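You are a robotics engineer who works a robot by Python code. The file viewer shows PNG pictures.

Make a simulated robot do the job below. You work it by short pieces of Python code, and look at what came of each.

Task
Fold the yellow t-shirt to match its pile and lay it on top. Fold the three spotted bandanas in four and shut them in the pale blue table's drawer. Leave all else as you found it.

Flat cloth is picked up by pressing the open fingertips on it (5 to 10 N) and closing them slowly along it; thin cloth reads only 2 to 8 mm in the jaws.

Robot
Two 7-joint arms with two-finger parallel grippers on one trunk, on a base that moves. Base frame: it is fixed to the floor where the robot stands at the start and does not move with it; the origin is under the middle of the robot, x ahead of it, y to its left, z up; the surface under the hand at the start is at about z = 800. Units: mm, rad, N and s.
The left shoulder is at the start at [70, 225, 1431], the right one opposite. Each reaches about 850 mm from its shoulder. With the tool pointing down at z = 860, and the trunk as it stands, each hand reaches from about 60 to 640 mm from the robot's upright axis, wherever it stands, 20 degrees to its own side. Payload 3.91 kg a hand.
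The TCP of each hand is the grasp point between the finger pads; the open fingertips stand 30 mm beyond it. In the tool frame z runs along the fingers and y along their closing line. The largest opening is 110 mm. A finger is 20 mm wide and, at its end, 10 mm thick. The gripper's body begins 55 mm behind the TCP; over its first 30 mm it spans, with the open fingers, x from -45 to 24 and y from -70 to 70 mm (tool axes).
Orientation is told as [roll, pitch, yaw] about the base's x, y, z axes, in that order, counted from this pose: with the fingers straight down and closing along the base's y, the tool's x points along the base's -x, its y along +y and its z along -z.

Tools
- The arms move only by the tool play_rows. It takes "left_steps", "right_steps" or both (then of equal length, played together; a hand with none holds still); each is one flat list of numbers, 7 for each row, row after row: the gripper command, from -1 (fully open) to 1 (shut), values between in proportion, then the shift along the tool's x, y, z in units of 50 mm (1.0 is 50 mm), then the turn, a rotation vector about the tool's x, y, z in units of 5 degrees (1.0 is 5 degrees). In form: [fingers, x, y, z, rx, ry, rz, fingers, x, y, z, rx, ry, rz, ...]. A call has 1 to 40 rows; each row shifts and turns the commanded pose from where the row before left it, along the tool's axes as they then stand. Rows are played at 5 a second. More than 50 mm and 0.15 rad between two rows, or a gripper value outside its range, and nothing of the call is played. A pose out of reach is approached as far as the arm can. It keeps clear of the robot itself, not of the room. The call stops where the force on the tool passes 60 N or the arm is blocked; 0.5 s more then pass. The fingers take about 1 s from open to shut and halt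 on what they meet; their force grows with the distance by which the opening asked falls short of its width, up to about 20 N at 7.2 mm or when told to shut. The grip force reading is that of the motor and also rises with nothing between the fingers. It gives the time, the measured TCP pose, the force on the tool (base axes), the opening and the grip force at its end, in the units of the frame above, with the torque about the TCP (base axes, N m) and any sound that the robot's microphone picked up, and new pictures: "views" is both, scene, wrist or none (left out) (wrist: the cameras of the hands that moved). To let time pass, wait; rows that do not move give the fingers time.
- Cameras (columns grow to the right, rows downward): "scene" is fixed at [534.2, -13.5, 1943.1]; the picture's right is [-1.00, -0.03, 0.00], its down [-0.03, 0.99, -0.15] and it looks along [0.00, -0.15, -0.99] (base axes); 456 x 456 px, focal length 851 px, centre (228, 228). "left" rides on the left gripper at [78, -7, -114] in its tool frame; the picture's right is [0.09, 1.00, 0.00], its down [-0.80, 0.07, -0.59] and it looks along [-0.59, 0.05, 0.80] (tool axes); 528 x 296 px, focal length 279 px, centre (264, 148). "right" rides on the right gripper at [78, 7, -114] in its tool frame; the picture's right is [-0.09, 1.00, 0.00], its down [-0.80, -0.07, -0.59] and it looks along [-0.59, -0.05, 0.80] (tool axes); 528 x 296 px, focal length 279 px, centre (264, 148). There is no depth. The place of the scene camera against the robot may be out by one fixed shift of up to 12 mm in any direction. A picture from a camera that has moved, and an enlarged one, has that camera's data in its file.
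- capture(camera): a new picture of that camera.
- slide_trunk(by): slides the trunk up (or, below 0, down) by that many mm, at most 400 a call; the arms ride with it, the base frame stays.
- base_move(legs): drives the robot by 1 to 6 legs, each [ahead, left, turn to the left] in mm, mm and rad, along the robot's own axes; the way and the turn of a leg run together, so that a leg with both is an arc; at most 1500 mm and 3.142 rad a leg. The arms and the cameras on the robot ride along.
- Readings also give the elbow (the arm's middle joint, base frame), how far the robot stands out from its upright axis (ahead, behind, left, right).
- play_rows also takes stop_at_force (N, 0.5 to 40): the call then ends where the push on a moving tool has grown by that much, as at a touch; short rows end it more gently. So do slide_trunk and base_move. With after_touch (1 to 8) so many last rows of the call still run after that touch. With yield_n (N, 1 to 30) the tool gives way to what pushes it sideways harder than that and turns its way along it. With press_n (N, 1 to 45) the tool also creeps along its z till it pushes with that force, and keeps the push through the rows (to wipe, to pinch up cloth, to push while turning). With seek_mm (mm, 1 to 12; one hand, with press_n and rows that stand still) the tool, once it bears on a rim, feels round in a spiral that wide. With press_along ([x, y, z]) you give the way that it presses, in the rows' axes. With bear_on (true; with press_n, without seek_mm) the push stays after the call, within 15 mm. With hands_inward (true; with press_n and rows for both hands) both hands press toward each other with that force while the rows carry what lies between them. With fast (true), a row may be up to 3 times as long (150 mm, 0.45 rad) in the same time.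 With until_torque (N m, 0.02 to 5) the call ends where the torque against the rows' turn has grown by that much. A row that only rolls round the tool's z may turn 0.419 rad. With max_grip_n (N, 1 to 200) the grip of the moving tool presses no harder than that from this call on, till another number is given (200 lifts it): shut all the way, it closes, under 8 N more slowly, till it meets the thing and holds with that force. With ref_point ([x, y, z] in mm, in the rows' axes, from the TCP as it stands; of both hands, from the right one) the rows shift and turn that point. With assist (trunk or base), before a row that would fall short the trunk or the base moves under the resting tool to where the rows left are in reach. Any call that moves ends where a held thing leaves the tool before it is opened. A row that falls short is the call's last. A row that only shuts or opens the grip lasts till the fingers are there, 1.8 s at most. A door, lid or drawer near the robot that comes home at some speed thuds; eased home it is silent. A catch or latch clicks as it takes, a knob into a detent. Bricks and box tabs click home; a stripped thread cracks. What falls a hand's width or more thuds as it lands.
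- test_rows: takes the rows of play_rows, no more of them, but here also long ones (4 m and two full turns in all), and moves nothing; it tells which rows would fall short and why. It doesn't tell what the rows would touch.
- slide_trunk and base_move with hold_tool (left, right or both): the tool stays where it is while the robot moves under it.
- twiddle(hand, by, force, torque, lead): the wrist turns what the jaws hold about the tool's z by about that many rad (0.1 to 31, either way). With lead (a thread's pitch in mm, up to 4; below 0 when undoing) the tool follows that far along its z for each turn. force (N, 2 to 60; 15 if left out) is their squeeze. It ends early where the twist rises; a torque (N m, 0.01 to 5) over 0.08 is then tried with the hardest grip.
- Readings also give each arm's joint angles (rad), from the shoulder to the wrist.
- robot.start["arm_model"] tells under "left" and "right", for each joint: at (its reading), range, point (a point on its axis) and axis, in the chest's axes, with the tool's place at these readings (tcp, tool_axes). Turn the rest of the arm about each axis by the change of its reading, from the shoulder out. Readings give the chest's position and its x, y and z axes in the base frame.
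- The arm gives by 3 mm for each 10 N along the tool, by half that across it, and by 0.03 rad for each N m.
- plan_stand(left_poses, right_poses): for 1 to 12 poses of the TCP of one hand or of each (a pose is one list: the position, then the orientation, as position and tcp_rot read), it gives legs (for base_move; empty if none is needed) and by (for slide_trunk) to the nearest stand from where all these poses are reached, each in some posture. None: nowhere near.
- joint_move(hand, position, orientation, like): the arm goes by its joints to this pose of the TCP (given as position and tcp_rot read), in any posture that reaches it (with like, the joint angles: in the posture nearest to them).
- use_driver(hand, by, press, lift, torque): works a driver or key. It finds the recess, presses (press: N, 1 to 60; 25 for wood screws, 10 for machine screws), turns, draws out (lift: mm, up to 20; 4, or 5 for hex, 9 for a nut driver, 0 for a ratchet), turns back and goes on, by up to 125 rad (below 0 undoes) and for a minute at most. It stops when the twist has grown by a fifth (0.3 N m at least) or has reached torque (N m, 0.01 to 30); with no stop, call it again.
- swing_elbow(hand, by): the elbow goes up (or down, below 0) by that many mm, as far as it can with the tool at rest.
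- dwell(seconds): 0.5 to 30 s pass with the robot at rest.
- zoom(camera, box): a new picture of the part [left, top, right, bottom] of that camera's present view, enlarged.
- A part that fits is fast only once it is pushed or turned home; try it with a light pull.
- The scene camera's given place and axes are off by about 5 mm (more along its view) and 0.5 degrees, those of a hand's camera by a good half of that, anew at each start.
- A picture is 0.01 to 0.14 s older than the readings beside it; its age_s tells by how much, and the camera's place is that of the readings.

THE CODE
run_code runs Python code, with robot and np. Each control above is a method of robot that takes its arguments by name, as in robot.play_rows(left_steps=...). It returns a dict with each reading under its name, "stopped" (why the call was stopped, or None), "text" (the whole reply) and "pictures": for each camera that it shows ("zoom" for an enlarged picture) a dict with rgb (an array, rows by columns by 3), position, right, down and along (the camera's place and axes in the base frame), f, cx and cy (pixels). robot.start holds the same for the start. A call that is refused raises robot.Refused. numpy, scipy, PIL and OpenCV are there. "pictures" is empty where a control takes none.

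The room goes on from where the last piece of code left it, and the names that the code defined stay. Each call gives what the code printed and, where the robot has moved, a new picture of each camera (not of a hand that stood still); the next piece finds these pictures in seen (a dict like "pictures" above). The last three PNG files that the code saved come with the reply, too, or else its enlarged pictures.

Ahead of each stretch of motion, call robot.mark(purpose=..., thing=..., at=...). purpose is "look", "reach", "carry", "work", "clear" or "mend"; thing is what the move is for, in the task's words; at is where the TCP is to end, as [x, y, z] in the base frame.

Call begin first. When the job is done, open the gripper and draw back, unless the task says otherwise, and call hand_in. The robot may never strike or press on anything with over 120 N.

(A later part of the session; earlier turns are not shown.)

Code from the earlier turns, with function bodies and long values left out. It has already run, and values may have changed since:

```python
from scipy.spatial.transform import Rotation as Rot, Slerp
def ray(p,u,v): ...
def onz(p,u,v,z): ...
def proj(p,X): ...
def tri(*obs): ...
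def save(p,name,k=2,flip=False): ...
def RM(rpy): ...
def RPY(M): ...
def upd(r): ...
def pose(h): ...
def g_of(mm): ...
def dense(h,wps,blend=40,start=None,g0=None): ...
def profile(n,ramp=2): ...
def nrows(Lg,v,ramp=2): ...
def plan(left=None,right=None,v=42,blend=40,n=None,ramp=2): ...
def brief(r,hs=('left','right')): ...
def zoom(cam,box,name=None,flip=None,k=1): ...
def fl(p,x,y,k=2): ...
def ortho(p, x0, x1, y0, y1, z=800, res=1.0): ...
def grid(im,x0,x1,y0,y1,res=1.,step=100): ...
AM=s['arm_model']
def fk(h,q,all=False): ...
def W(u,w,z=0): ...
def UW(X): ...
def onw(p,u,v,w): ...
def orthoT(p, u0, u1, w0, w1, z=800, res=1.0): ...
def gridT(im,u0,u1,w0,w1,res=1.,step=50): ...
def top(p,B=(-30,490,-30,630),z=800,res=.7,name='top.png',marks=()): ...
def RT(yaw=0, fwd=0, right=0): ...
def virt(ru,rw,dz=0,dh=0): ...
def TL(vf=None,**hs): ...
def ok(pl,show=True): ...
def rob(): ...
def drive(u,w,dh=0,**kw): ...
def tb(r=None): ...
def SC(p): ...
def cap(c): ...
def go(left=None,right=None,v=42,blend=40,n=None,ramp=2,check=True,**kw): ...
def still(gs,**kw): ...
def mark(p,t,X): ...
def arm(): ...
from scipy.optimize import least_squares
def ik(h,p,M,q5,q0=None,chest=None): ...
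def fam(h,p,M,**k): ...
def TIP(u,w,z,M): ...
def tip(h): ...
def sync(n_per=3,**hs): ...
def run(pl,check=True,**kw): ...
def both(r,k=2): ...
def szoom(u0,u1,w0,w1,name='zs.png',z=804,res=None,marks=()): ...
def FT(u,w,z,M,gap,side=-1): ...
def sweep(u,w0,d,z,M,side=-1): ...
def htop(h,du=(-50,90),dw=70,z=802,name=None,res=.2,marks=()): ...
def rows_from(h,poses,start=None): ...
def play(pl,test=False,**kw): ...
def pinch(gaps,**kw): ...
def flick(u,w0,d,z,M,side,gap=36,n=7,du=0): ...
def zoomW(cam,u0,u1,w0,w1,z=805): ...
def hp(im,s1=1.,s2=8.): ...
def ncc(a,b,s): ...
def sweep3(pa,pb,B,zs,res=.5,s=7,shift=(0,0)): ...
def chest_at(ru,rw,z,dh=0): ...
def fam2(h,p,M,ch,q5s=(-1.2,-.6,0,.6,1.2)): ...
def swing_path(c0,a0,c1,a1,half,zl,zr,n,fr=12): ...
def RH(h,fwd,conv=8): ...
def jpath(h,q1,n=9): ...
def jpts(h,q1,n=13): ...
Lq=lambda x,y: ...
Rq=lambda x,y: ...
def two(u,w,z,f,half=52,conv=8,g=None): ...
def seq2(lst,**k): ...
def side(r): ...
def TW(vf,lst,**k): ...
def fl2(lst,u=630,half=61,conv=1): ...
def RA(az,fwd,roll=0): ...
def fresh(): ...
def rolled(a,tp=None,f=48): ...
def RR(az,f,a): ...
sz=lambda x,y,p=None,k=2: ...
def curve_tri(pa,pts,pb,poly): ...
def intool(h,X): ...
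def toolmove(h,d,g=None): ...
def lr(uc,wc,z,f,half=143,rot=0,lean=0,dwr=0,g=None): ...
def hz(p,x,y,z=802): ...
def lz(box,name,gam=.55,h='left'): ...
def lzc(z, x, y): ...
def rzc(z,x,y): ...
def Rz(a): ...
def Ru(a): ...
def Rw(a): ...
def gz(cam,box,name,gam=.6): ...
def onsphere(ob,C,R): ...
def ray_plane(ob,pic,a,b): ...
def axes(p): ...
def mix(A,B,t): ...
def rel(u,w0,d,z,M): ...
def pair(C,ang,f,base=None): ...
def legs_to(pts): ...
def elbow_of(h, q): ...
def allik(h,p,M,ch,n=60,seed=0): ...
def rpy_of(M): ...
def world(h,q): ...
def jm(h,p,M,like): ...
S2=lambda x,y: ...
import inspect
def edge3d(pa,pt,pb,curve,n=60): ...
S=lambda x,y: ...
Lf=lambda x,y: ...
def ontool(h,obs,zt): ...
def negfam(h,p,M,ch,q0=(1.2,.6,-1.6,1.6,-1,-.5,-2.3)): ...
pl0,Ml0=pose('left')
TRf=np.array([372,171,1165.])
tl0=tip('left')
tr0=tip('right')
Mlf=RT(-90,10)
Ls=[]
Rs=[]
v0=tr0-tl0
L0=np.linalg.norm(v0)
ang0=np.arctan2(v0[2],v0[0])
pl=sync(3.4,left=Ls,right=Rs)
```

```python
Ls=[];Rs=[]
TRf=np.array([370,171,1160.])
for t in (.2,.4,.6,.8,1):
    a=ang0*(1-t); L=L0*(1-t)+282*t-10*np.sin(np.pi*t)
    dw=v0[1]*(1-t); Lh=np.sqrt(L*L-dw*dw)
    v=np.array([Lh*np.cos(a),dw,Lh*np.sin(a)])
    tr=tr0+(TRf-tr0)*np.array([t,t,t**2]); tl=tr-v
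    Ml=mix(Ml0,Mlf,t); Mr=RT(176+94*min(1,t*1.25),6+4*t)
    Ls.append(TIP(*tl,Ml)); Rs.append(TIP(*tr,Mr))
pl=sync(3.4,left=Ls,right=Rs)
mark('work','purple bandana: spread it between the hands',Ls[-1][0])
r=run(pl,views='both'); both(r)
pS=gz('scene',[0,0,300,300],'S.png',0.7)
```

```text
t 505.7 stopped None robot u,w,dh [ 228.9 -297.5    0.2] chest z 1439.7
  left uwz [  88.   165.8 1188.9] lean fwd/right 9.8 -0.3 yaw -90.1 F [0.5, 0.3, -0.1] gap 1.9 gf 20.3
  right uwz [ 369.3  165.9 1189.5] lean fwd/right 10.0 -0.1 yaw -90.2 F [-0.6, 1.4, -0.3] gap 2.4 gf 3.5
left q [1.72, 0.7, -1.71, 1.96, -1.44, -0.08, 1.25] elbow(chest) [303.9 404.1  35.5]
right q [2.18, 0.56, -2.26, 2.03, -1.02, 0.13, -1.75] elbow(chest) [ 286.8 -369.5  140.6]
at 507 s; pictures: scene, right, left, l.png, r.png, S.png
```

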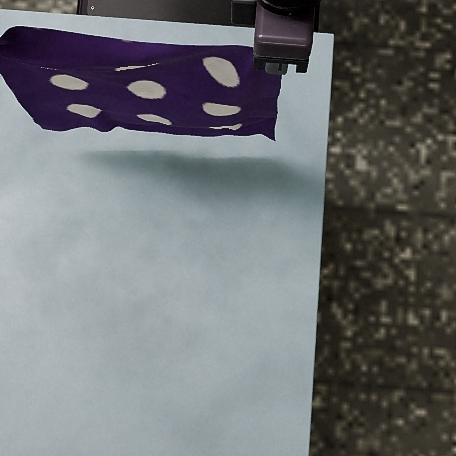

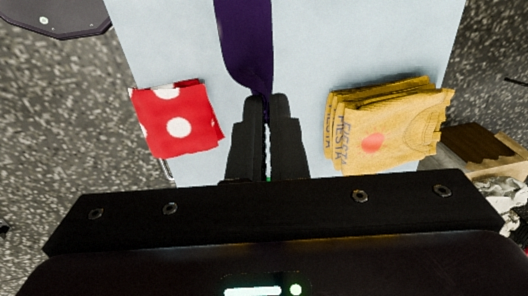

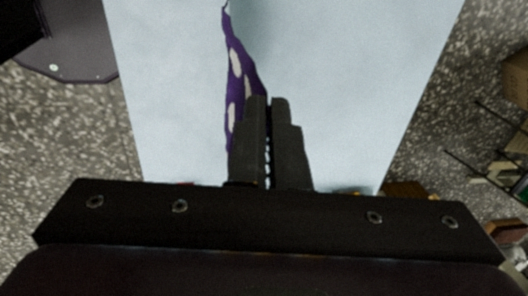

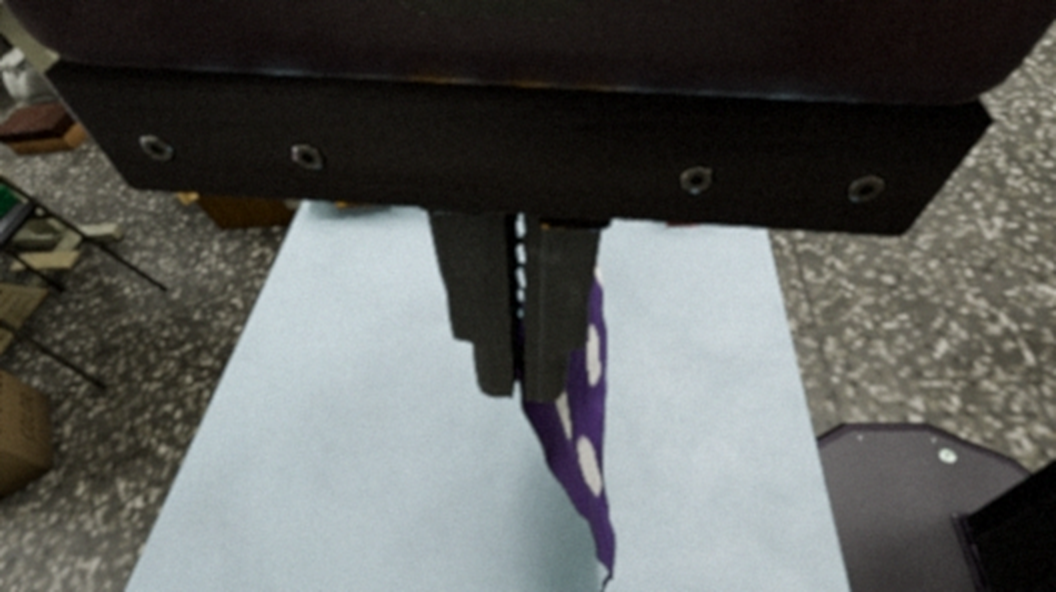

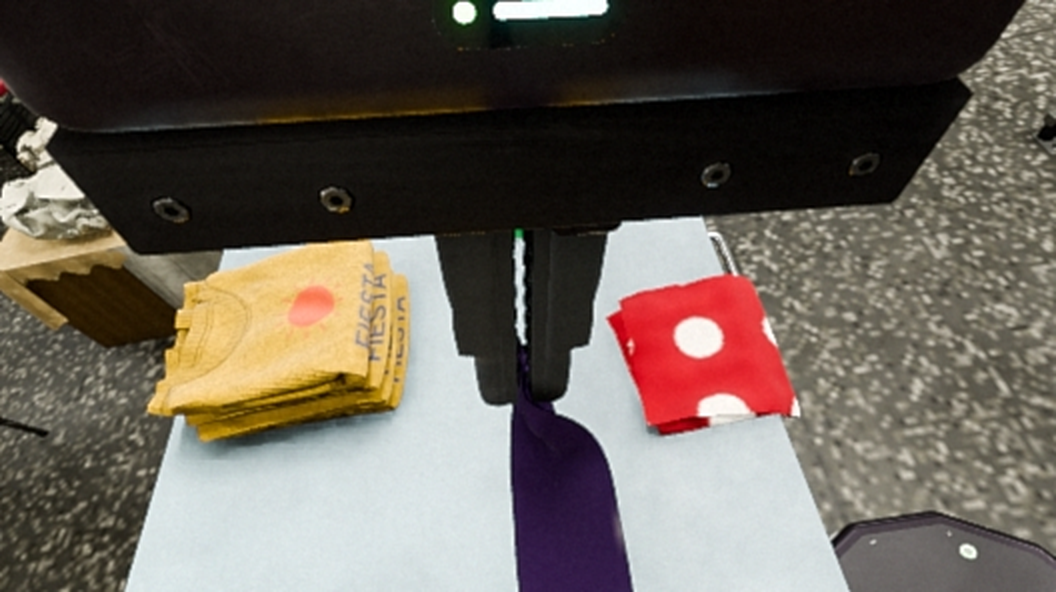

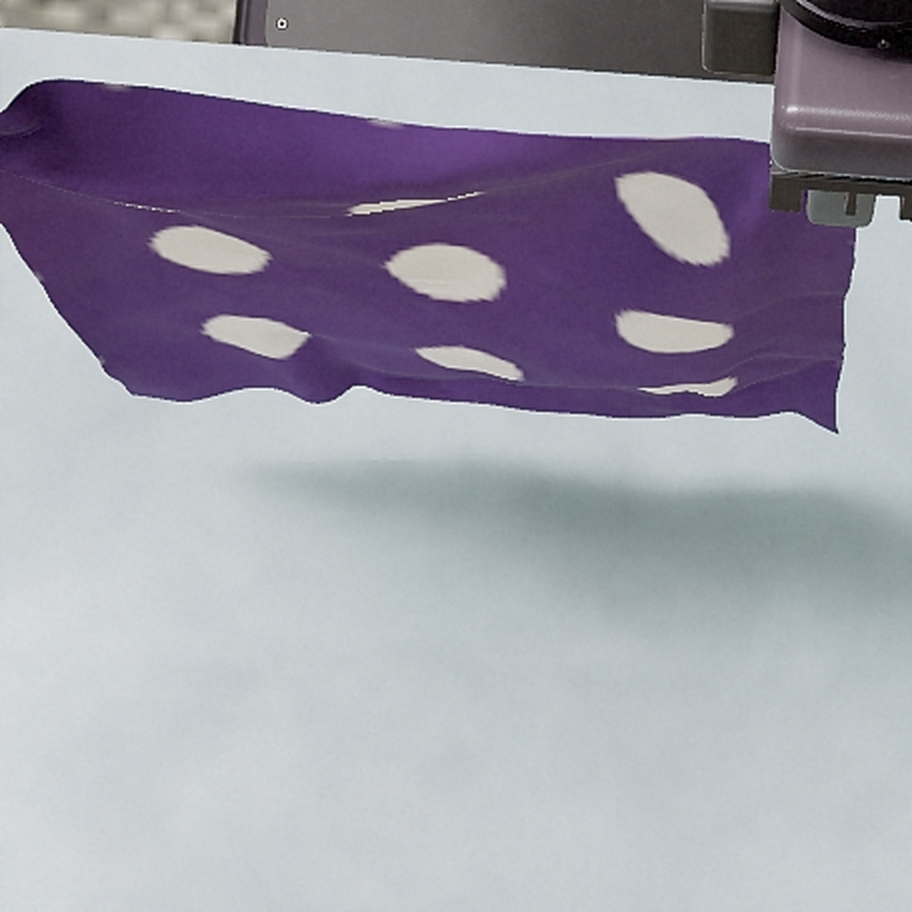

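```python
def lr2(uc,wc,z,f,half=141,lean=-25,dwr=0,dzr=0,fr=None,g=None):
    return TIP(uc-half,wc,z,RT(-90,f,0))+(g,),TIP(uc+half,wc+dwr,z+dzr,RT(270,f if fr is None else fr,lean))+(g,)
a,b=lr2(229,-40,875,12)
mark('work','purple bandana: lay it flat',a[0])
r=drive(229,-510)
r=upd(robot.slide_trunk(by=-100)); tb(r)
pl=plan(left=[a],right=[b],v=38); ok(pl)
```

```text
t 508.9 stopped None robot u,w,dh [ 231.9 -510.8    0. ] chest z 1439.8
  left uwz [  88.6  -47.6 1190.7] lean fwd/right 10.1 -0.2 yaw -90.1 F [0.3, 0.3, 0.1] gap 1.9 gf 20.2
  right uwz [ 369.7  -48.6 1190.5] lean fwd/right 10.2 -0.1 yaw -90.2 F [-0.5, 0.9, -2.0] gap 2.4 gf 3.5
t 510.8 stopped None robot u,w,dh [ 231.9 -510.7    0. ] chest z 1339.1
  left uwz [  88.9  -45.8 1090.9] lean fwd/right 9.9 -0.2 yaw -90.1 F [1.4, 1.1, 0.5] gap 1.9 gf 20.2
  right uwz [ 369.7  -46.7 1090.7] lean fwd/right 10.0 -0.1 yaw -90.3 F [-1.0, 0.6, -0.5] gap 2.4 gf 3.1
    7 rows: every row is in reach
at 511 s; pictures: scene, right, left
```

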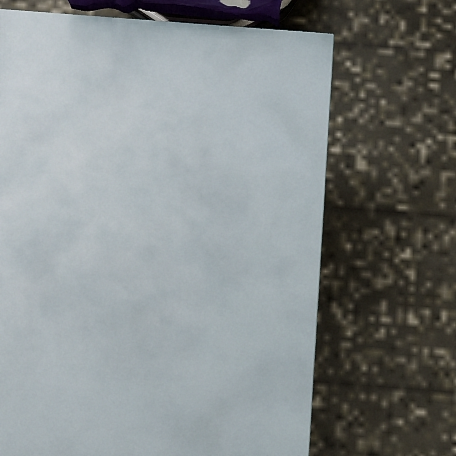

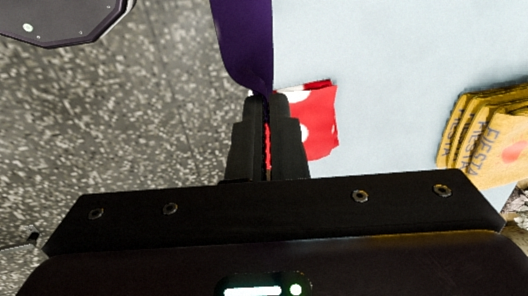

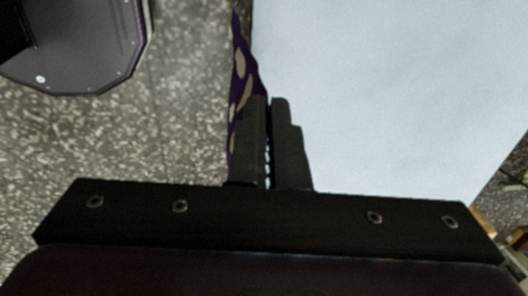

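```python
pl=plan(left=[a],right=[b],v=32)
r=run(pl,views='wrist'); both(r)
```

```text
t 514.9 stopped None robot u,w,dh [ 231.9 -510.7    0. ] chest z 1339.7
  left uwz [ 88.1 -45.5 903.8] lean fwd/right 11.8 -0.2 yaw -89.9 F [1.3, 0.5, 1.8] gap 1.9 gf 19.6
  right uwz [382.2 -44.6 900.7] lean fwd/right 12.1 -25.5 yaw -84.4 F [0.2, 0.2, 1.5] gap 2.4 gf 3.5
left q [1.46, 0.6, -2.02, 1.74, -0.98, -0.36, 1.09] elbow(chest) [320.1 380.2 -36.5]
right q [1.5, 0.87, -2.2, 1.78, -0.44, -0.03, -2.37] elbow(chest) [ 267.7 -444.1  -25.4]
at 515 s; pictures: scene, right, left, l.png, r.png
```

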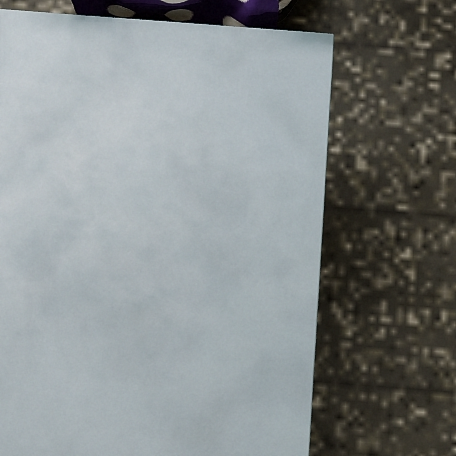

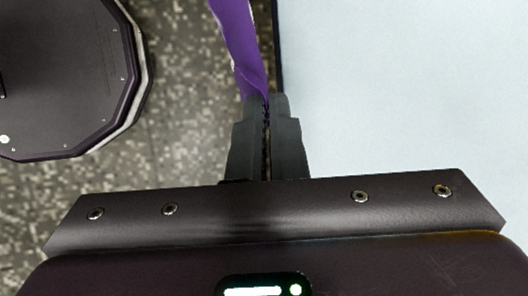

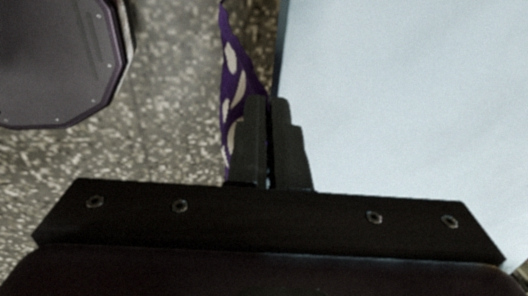

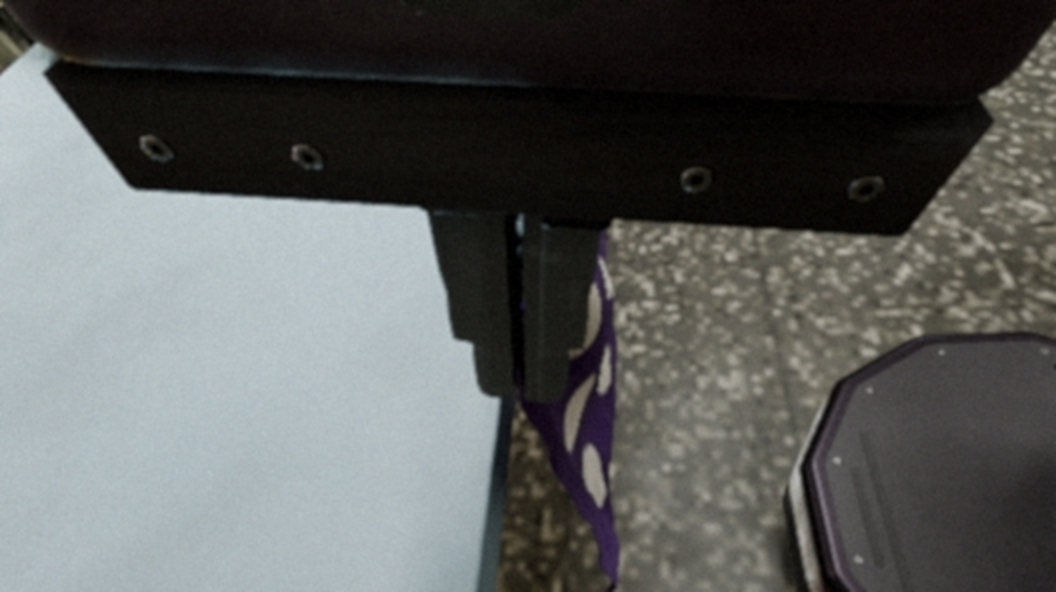

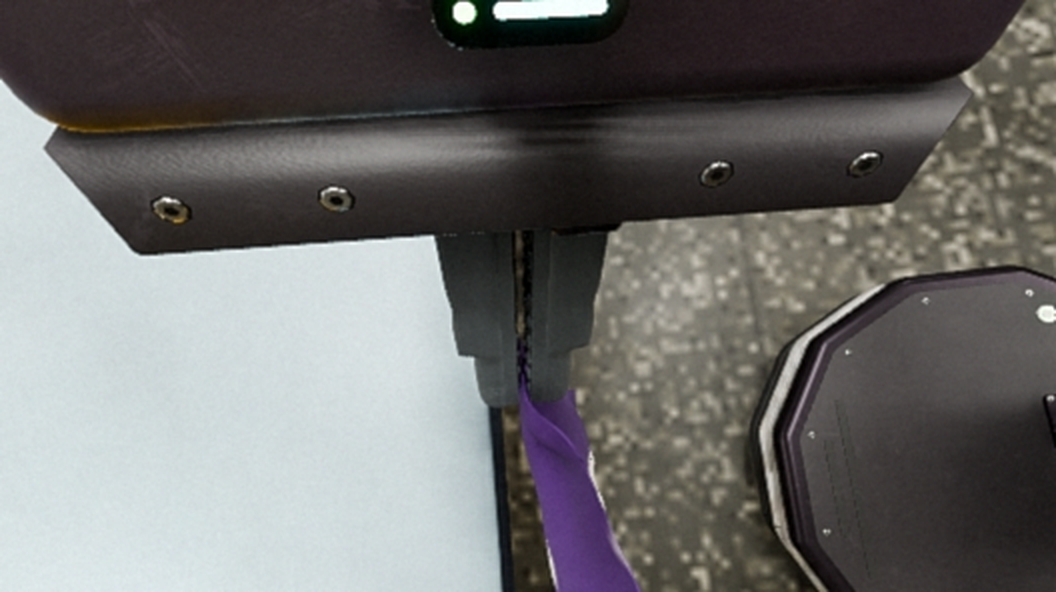

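```python
mark('work','purple bandana: lay it flat',W(88,190,904))
r=drive(228,-275)
a,b=lr2(229,322,870,22)
pl=plan(left=[a],right=[b],v=22); ok(pl)
pS=gz('scene',[0,0,330,330],'S.png',0.7)
```

```text
t 517.7 stopped None robot u,w,dh [ 227.1 -277.4    0. ] chest z 1339.7
  left uwz [ 87.3 194.  902.7] lean fwd/right 12.0 -0.1 yaw -90.3 F [1.3, -0.2, 1.1] gap 1.9 gf 20.4
  right uwz [381.1 193.2 899.9] lean fwd/right 12.1 -25.4 yaw -84.8 F [0.0, 0.8, 0.2] gap 2.4 gf 2.9
    8 rows: every row is in reach
at 518 s; pictures: scene, right, left, S.png
```

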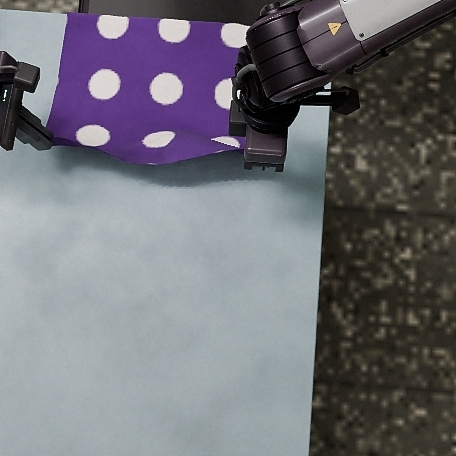

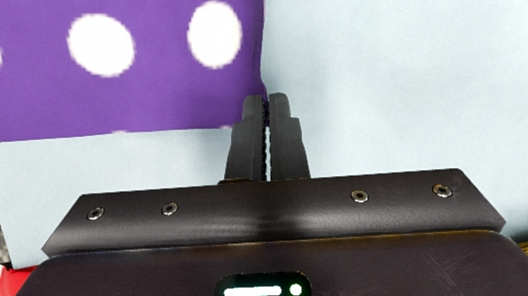

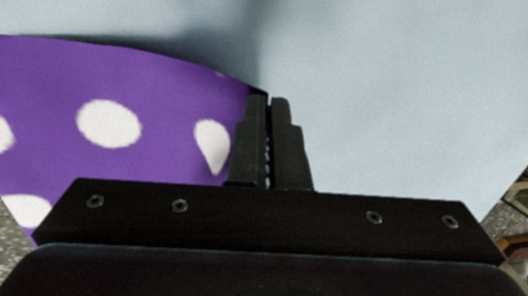

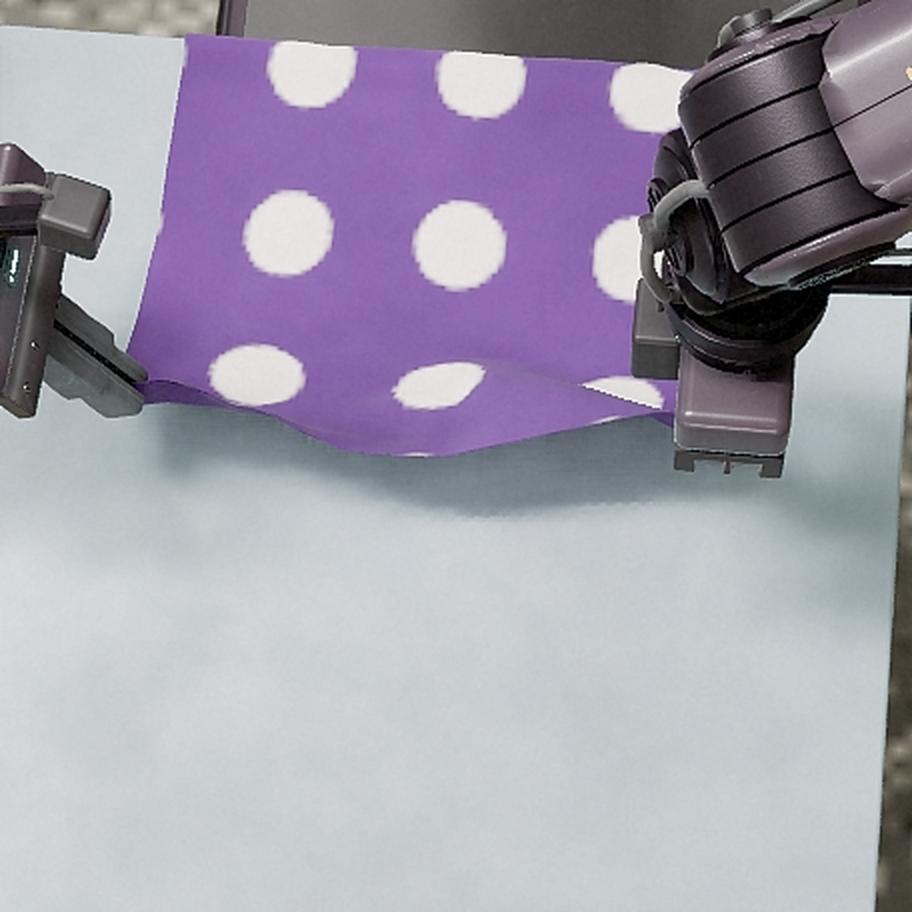

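```python
a,b=lr2(228,320,870,22,half=143.5)
pl=plan(left=[a],right=[b],v=20)
mark('work','purple bandana: lay it flat',a[0])
r=run(pl,views='wrist'); both(r)
pS=gz('scene',[0,0,330,330],'S.png',0.7)
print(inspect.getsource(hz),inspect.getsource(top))
```

```text
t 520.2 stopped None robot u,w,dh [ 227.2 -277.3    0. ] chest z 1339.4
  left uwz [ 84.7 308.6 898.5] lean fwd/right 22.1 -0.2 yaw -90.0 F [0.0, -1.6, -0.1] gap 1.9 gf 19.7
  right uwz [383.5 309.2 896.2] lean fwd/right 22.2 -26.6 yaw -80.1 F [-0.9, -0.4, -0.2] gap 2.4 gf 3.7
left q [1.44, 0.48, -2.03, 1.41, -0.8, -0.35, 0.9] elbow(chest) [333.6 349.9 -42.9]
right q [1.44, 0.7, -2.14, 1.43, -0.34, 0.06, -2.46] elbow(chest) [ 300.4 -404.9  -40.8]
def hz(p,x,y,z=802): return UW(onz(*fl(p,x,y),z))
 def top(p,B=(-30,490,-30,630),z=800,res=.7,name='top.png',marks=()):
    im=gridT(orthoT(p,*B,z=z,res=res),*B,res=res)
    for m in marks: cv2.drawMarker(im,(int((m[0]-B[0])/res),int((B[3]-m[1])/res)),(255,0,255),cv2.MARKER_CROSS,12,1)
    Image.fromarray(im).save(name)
at 520 s; pictures: scene, right, left, l.png, r.png, S.png
```

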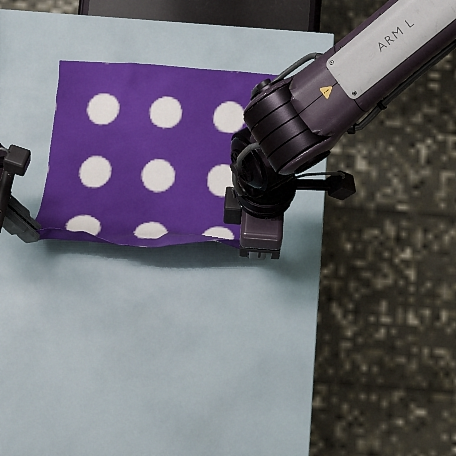

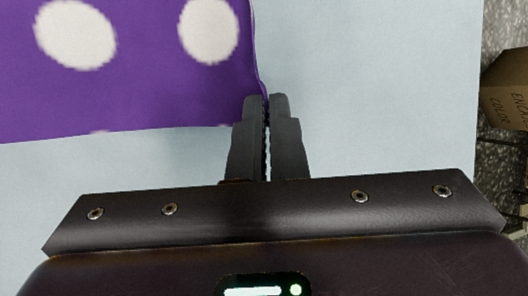

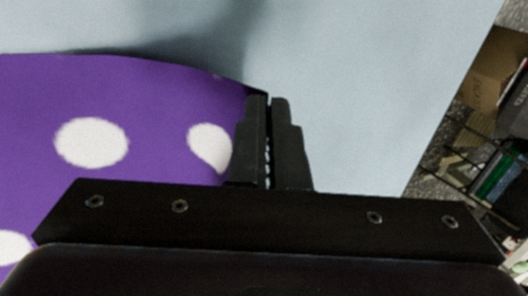

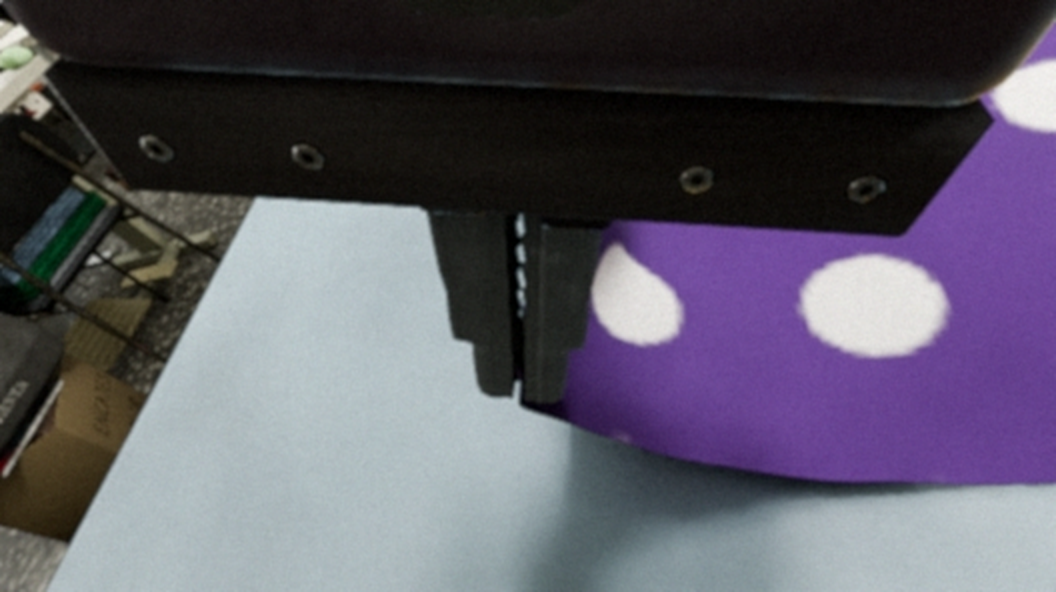

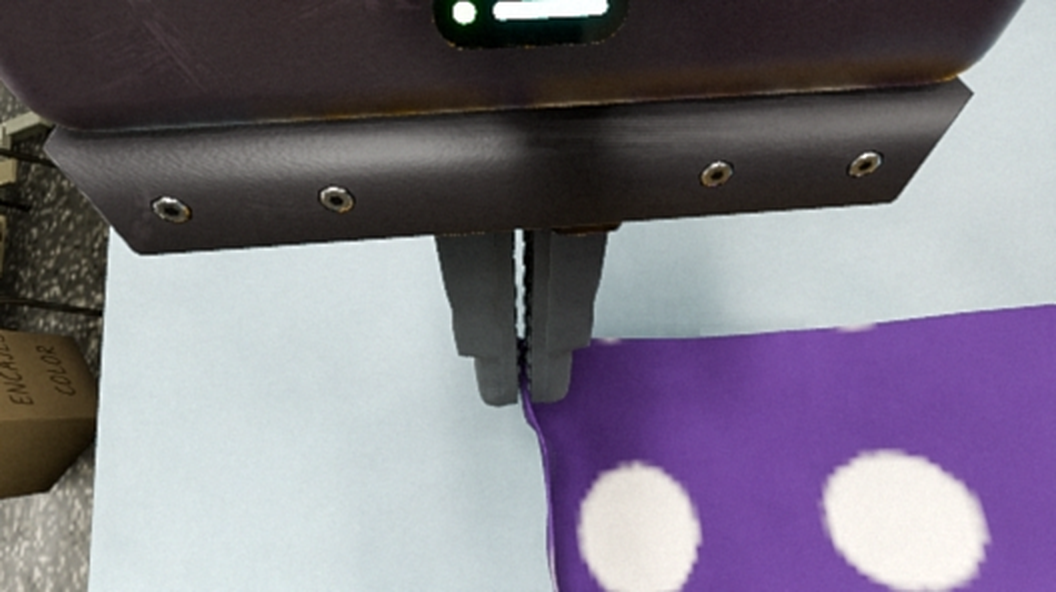

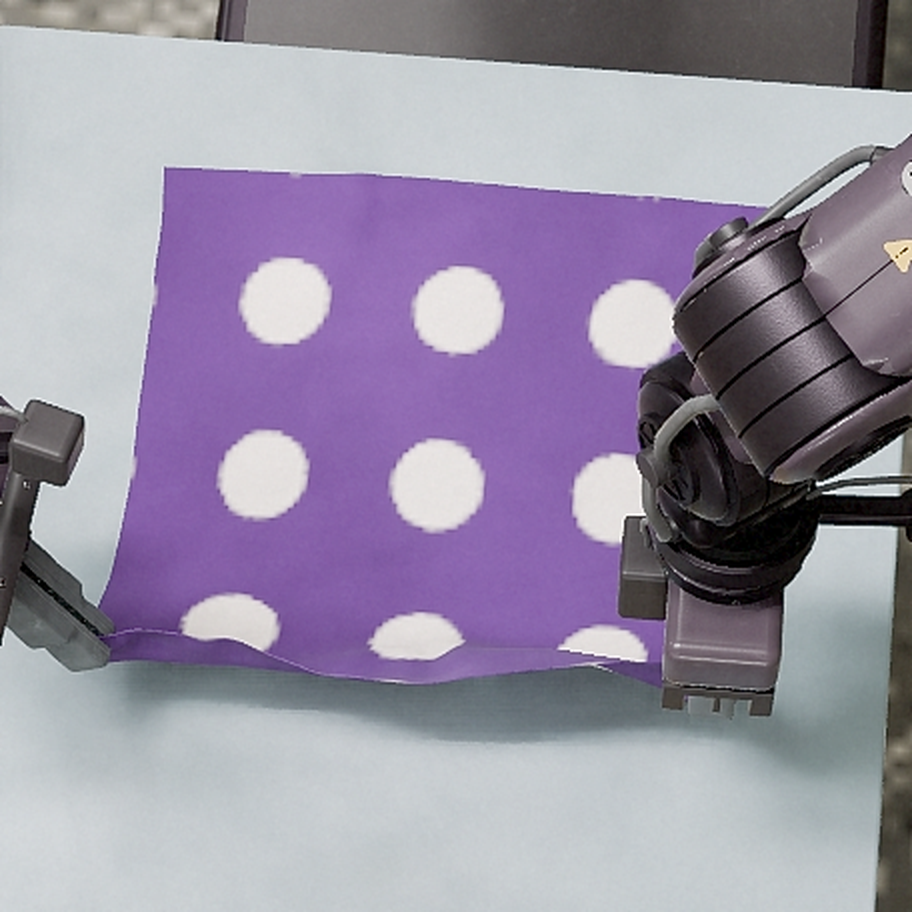

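```python
S=lambda x,y:(pS,x/2,y/2)
for q in [(164,167),(296,173),(470,180),(650,197),(765,207),(285,301),(458,310),(635,323),(263,474),(437,485),(155,293)]:
    print(q,UW(onz(*S(*q),802)).round(1))
pLc=r['pictures']['left']
for q in [(830,480),(1050,484)]: print(hz(pLc,*q).round(1))
print(tip('left'),tip('right'))
pts=[(285,910,25),(223,935,31),(165,915,35),(110,866,38)]
LL=[lr2(228,w,z,f,half=144,fr=min(f,32),lean=-28) for w,z,f in pts]
pl=sync(2.6,left=[x[0] for x in LL],right=[x[1] for x in LL]); ok(pl)
LL2=LL+[lr2(228,62,820,44,half=144,fr=33,lean=-28)]
ok(sync(2.6,left=[x[0] for x in LL2],right=[x[1] for x in LL2]))
```

```text
(164, 167) [380.9  62.9 802. ]
(296, 173) [314.   60.5 802. ]
(470, 180) [226.  57. 802.]
(650, 197) [134.6  58.4 802. ]
(765, 207) [ 76.3  58.9 802. ]
(285, 301) [312.6 127.5 802. ]
(458, 310) [225.7 125.  802. ]
(635, 323) [136.7 124.5 802. ]
(263, 474) [314.2 216.6 802. ]
(437, 485) [227.7 215.1 802. ]
(155, 293) [378.  128.8 802. ]
[ 73.  241.2 802. ]
[ 69.5 186.4 802. ]
[ 84.6 319.9 870.7] [370.9 319.5 871. ]
    12 rows: every row is in reach
    15 rows: every row is in reach
at 520 s; pictures: scene
```

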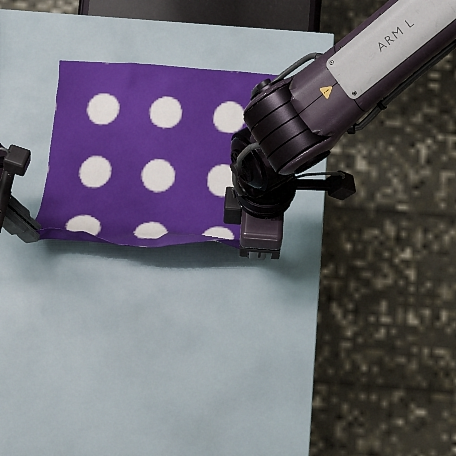

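```python
pts=[(292,910,25),(234,935,31),(177,915,36),(120,866,41)]
LL=[lr2(226,w,z,f,half=144,fr=min(f,33),lean=-28) for w,z,f in pts]
pl=sync(2.6,left=[x[0] for x in LL],right=[x[1] for x in LL])
mark('work','purple bandana: first fold',LL[-1][0][0])
r=run(pl,views='wrist'); both(r)
pS=gz('scene',[0,0,330,330],'S.png',0.7)
```

```text
t 523.3 stopped None robot u,w,dh [ 227.2 -277.3    0. ] chest z 1339.1
  left uwz [ 81.9  99.8 888.6] lean fwd/right 40.9 0.0 yaw -90.0 F [0.5, -0.2, 1.2] gap 1.9 gf 20.2
  right uwz [385.  105.6 888.1] lean fwd/right 33.2 -32.6 yaw -73.8 F [-1.2, 1.5, 0.7] gap 2.4 gf 3.7
left q [1.48, 0.55, -2.56, 2.12, -0.18, -1.21, 0.96] elbow(chest) [324.6 373.7 -39.4]
right q [1.24, 1.13, -2.31, 2.06, 0.17, -0.35, -2.96] elbow(chest) [ 195.1 -489.3  -57.1]
at 523 s; pictures: scene, right, left, l.png, r.png, S.png
```

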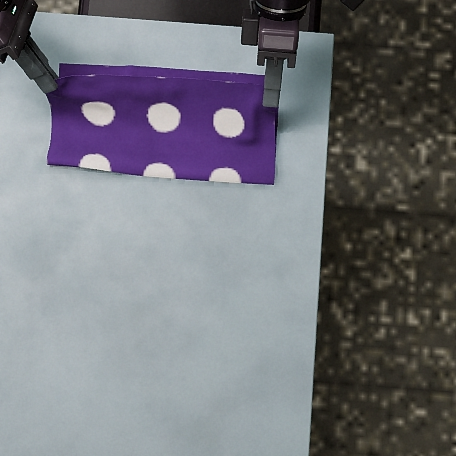

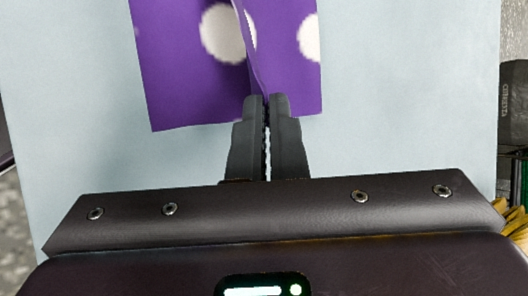

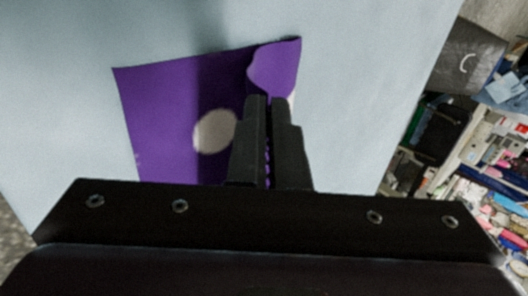

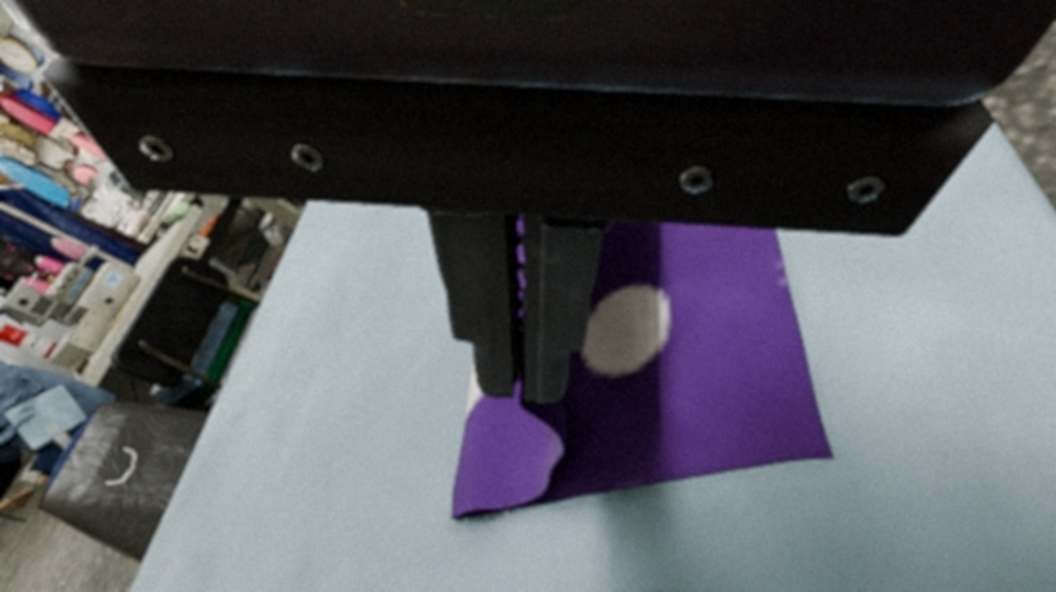

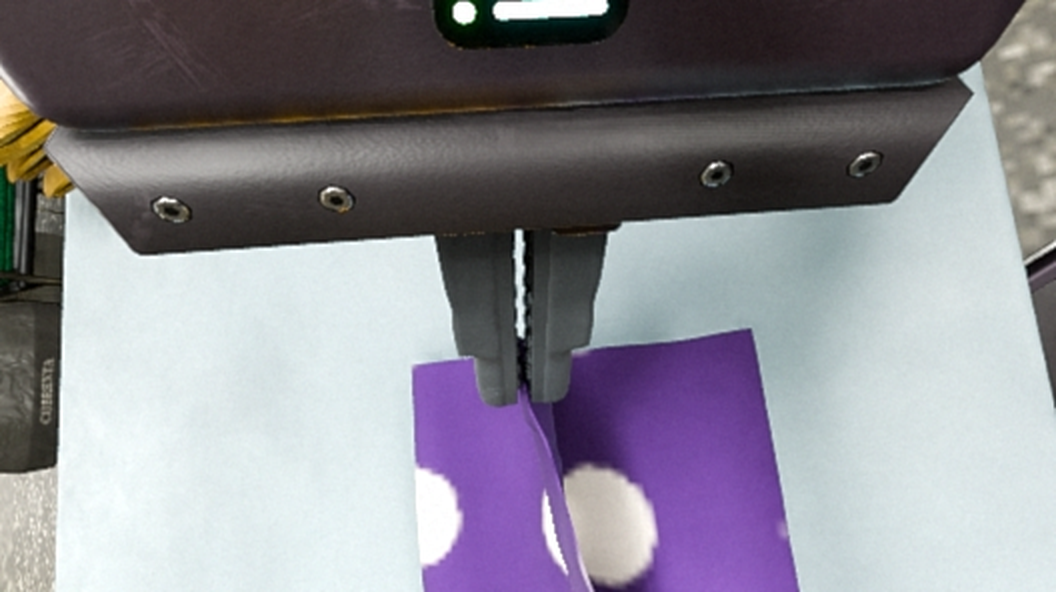

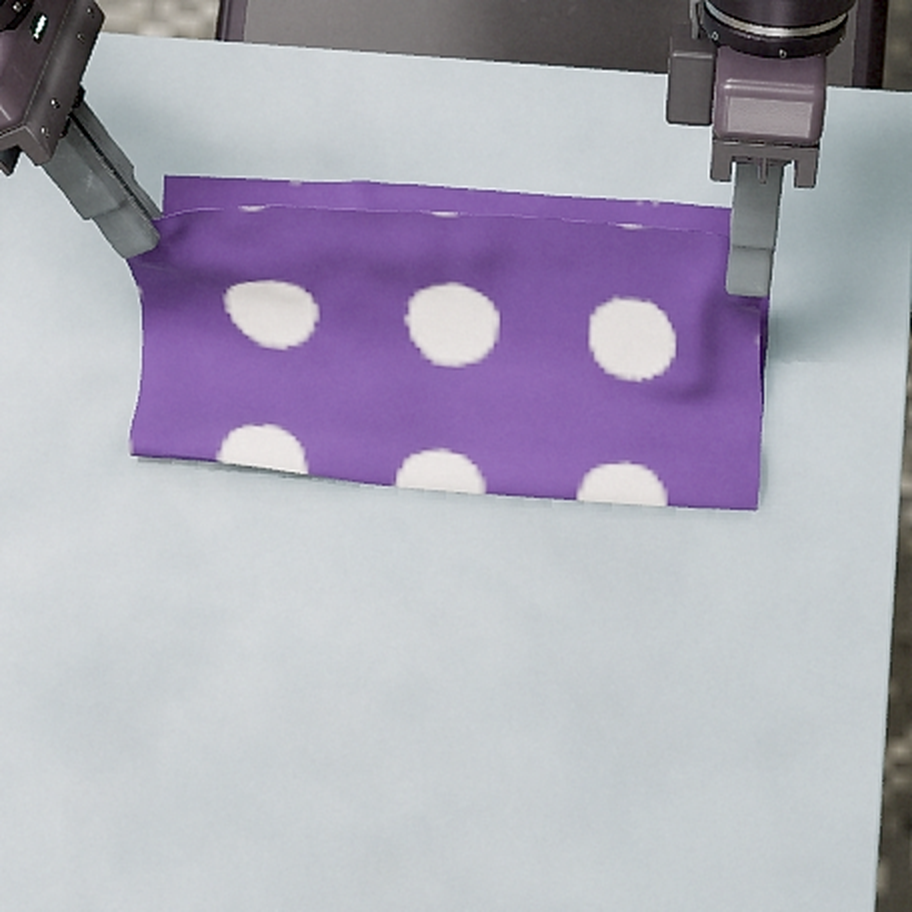

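```python
pLc=r['pictures']['left']; pRc=r['pictures']['right']
print('L free',hz(pLc,831,457).round(1),'crease',hz(pLc,454,517,805).round(1))
print('R free',hz(pRc,751,329).round(1),'crease',hz(pRc,413,367,806).round(1))
for q,z in [((164,176),802),((470,187),802),((728,208),802),((131,455),806),((440,488),806),((757,508),806)]:
    print(q,UW(onz(*S(*q),z)).round(1))
pRz=gz('right',[230,70,300,140],'R.png',0.5)
```

```text
L free [ 67.7  59.  802. ] crease [ 67.2 212.1 805. ]
R free [380.   67.9 802. ] crease [378.8 219.2 806. ]
(164, 176) [380.4  67.6 802. ]
(470, 187) [225.6  60.6 802. ]
(728, 208) [ 94.9  60.9 802. ]
(131, 455) [379.6 213.3 806. ]
(440, 488) [225.7 217.3 806. ]
(757, 508) [ 69.  214.4 806. ]
at 523 s; pictures: R.png
```

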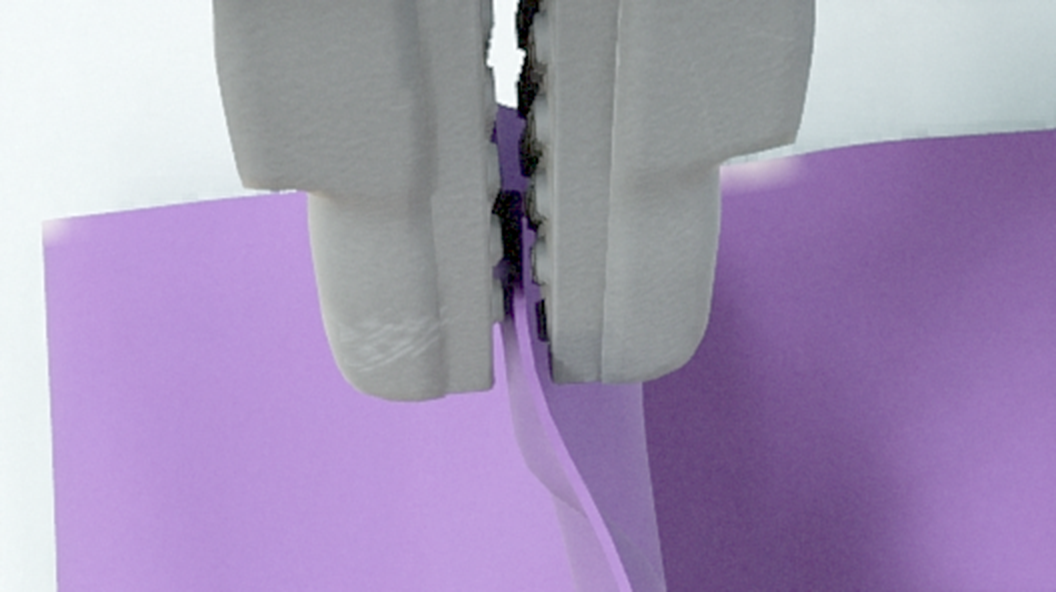

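```python
ML=RT(-90,44); MR=RT(270,33,-20)
a=TIP(81,78,818,ML); b=TIP(369,81,817,MR)
pl=plan(left=[a],right=[b],v=16); ok(pl)
mark('work','purple bandana: first fold',a[0])
r=run(pl,views='wrist'); both(r)
pS=gz('scene',[30,20,300,220],'S.png',0.6)
```

```text
7 rows: every row is in reach
t 525.4 stopped None robot u,w,dh [ 227.2 -277.3    0. ] chest z 1338.8
  left uwz [ 80.7  57.5 839.3] lean fwd/right 43.9 -0.1 yaw -90.0 F [0.4, -1.4, 0.3] gap 1.9 gf 19.9
  right uwz [379.   65.1 841. ] lean fwd/right 32.7 -23.3 yaw -78.7 F [-0.6, 0.4, 0.4] gap 2.4 gf 2.9
left q [1.0, 0.59, -2.56, 1.93, 1.1, -1.19, -0.24] elbow(chest) [ 271.7  383.5 -151.2]
right q [1.1, 0.98, -2.38, 2.02, 0.37, -0.59, -3.02] elbow(chest) [ 218.4 -466.4  -92. ]
at 525 s; pictures: scene, right, left, l.png, r.png, S.png
```

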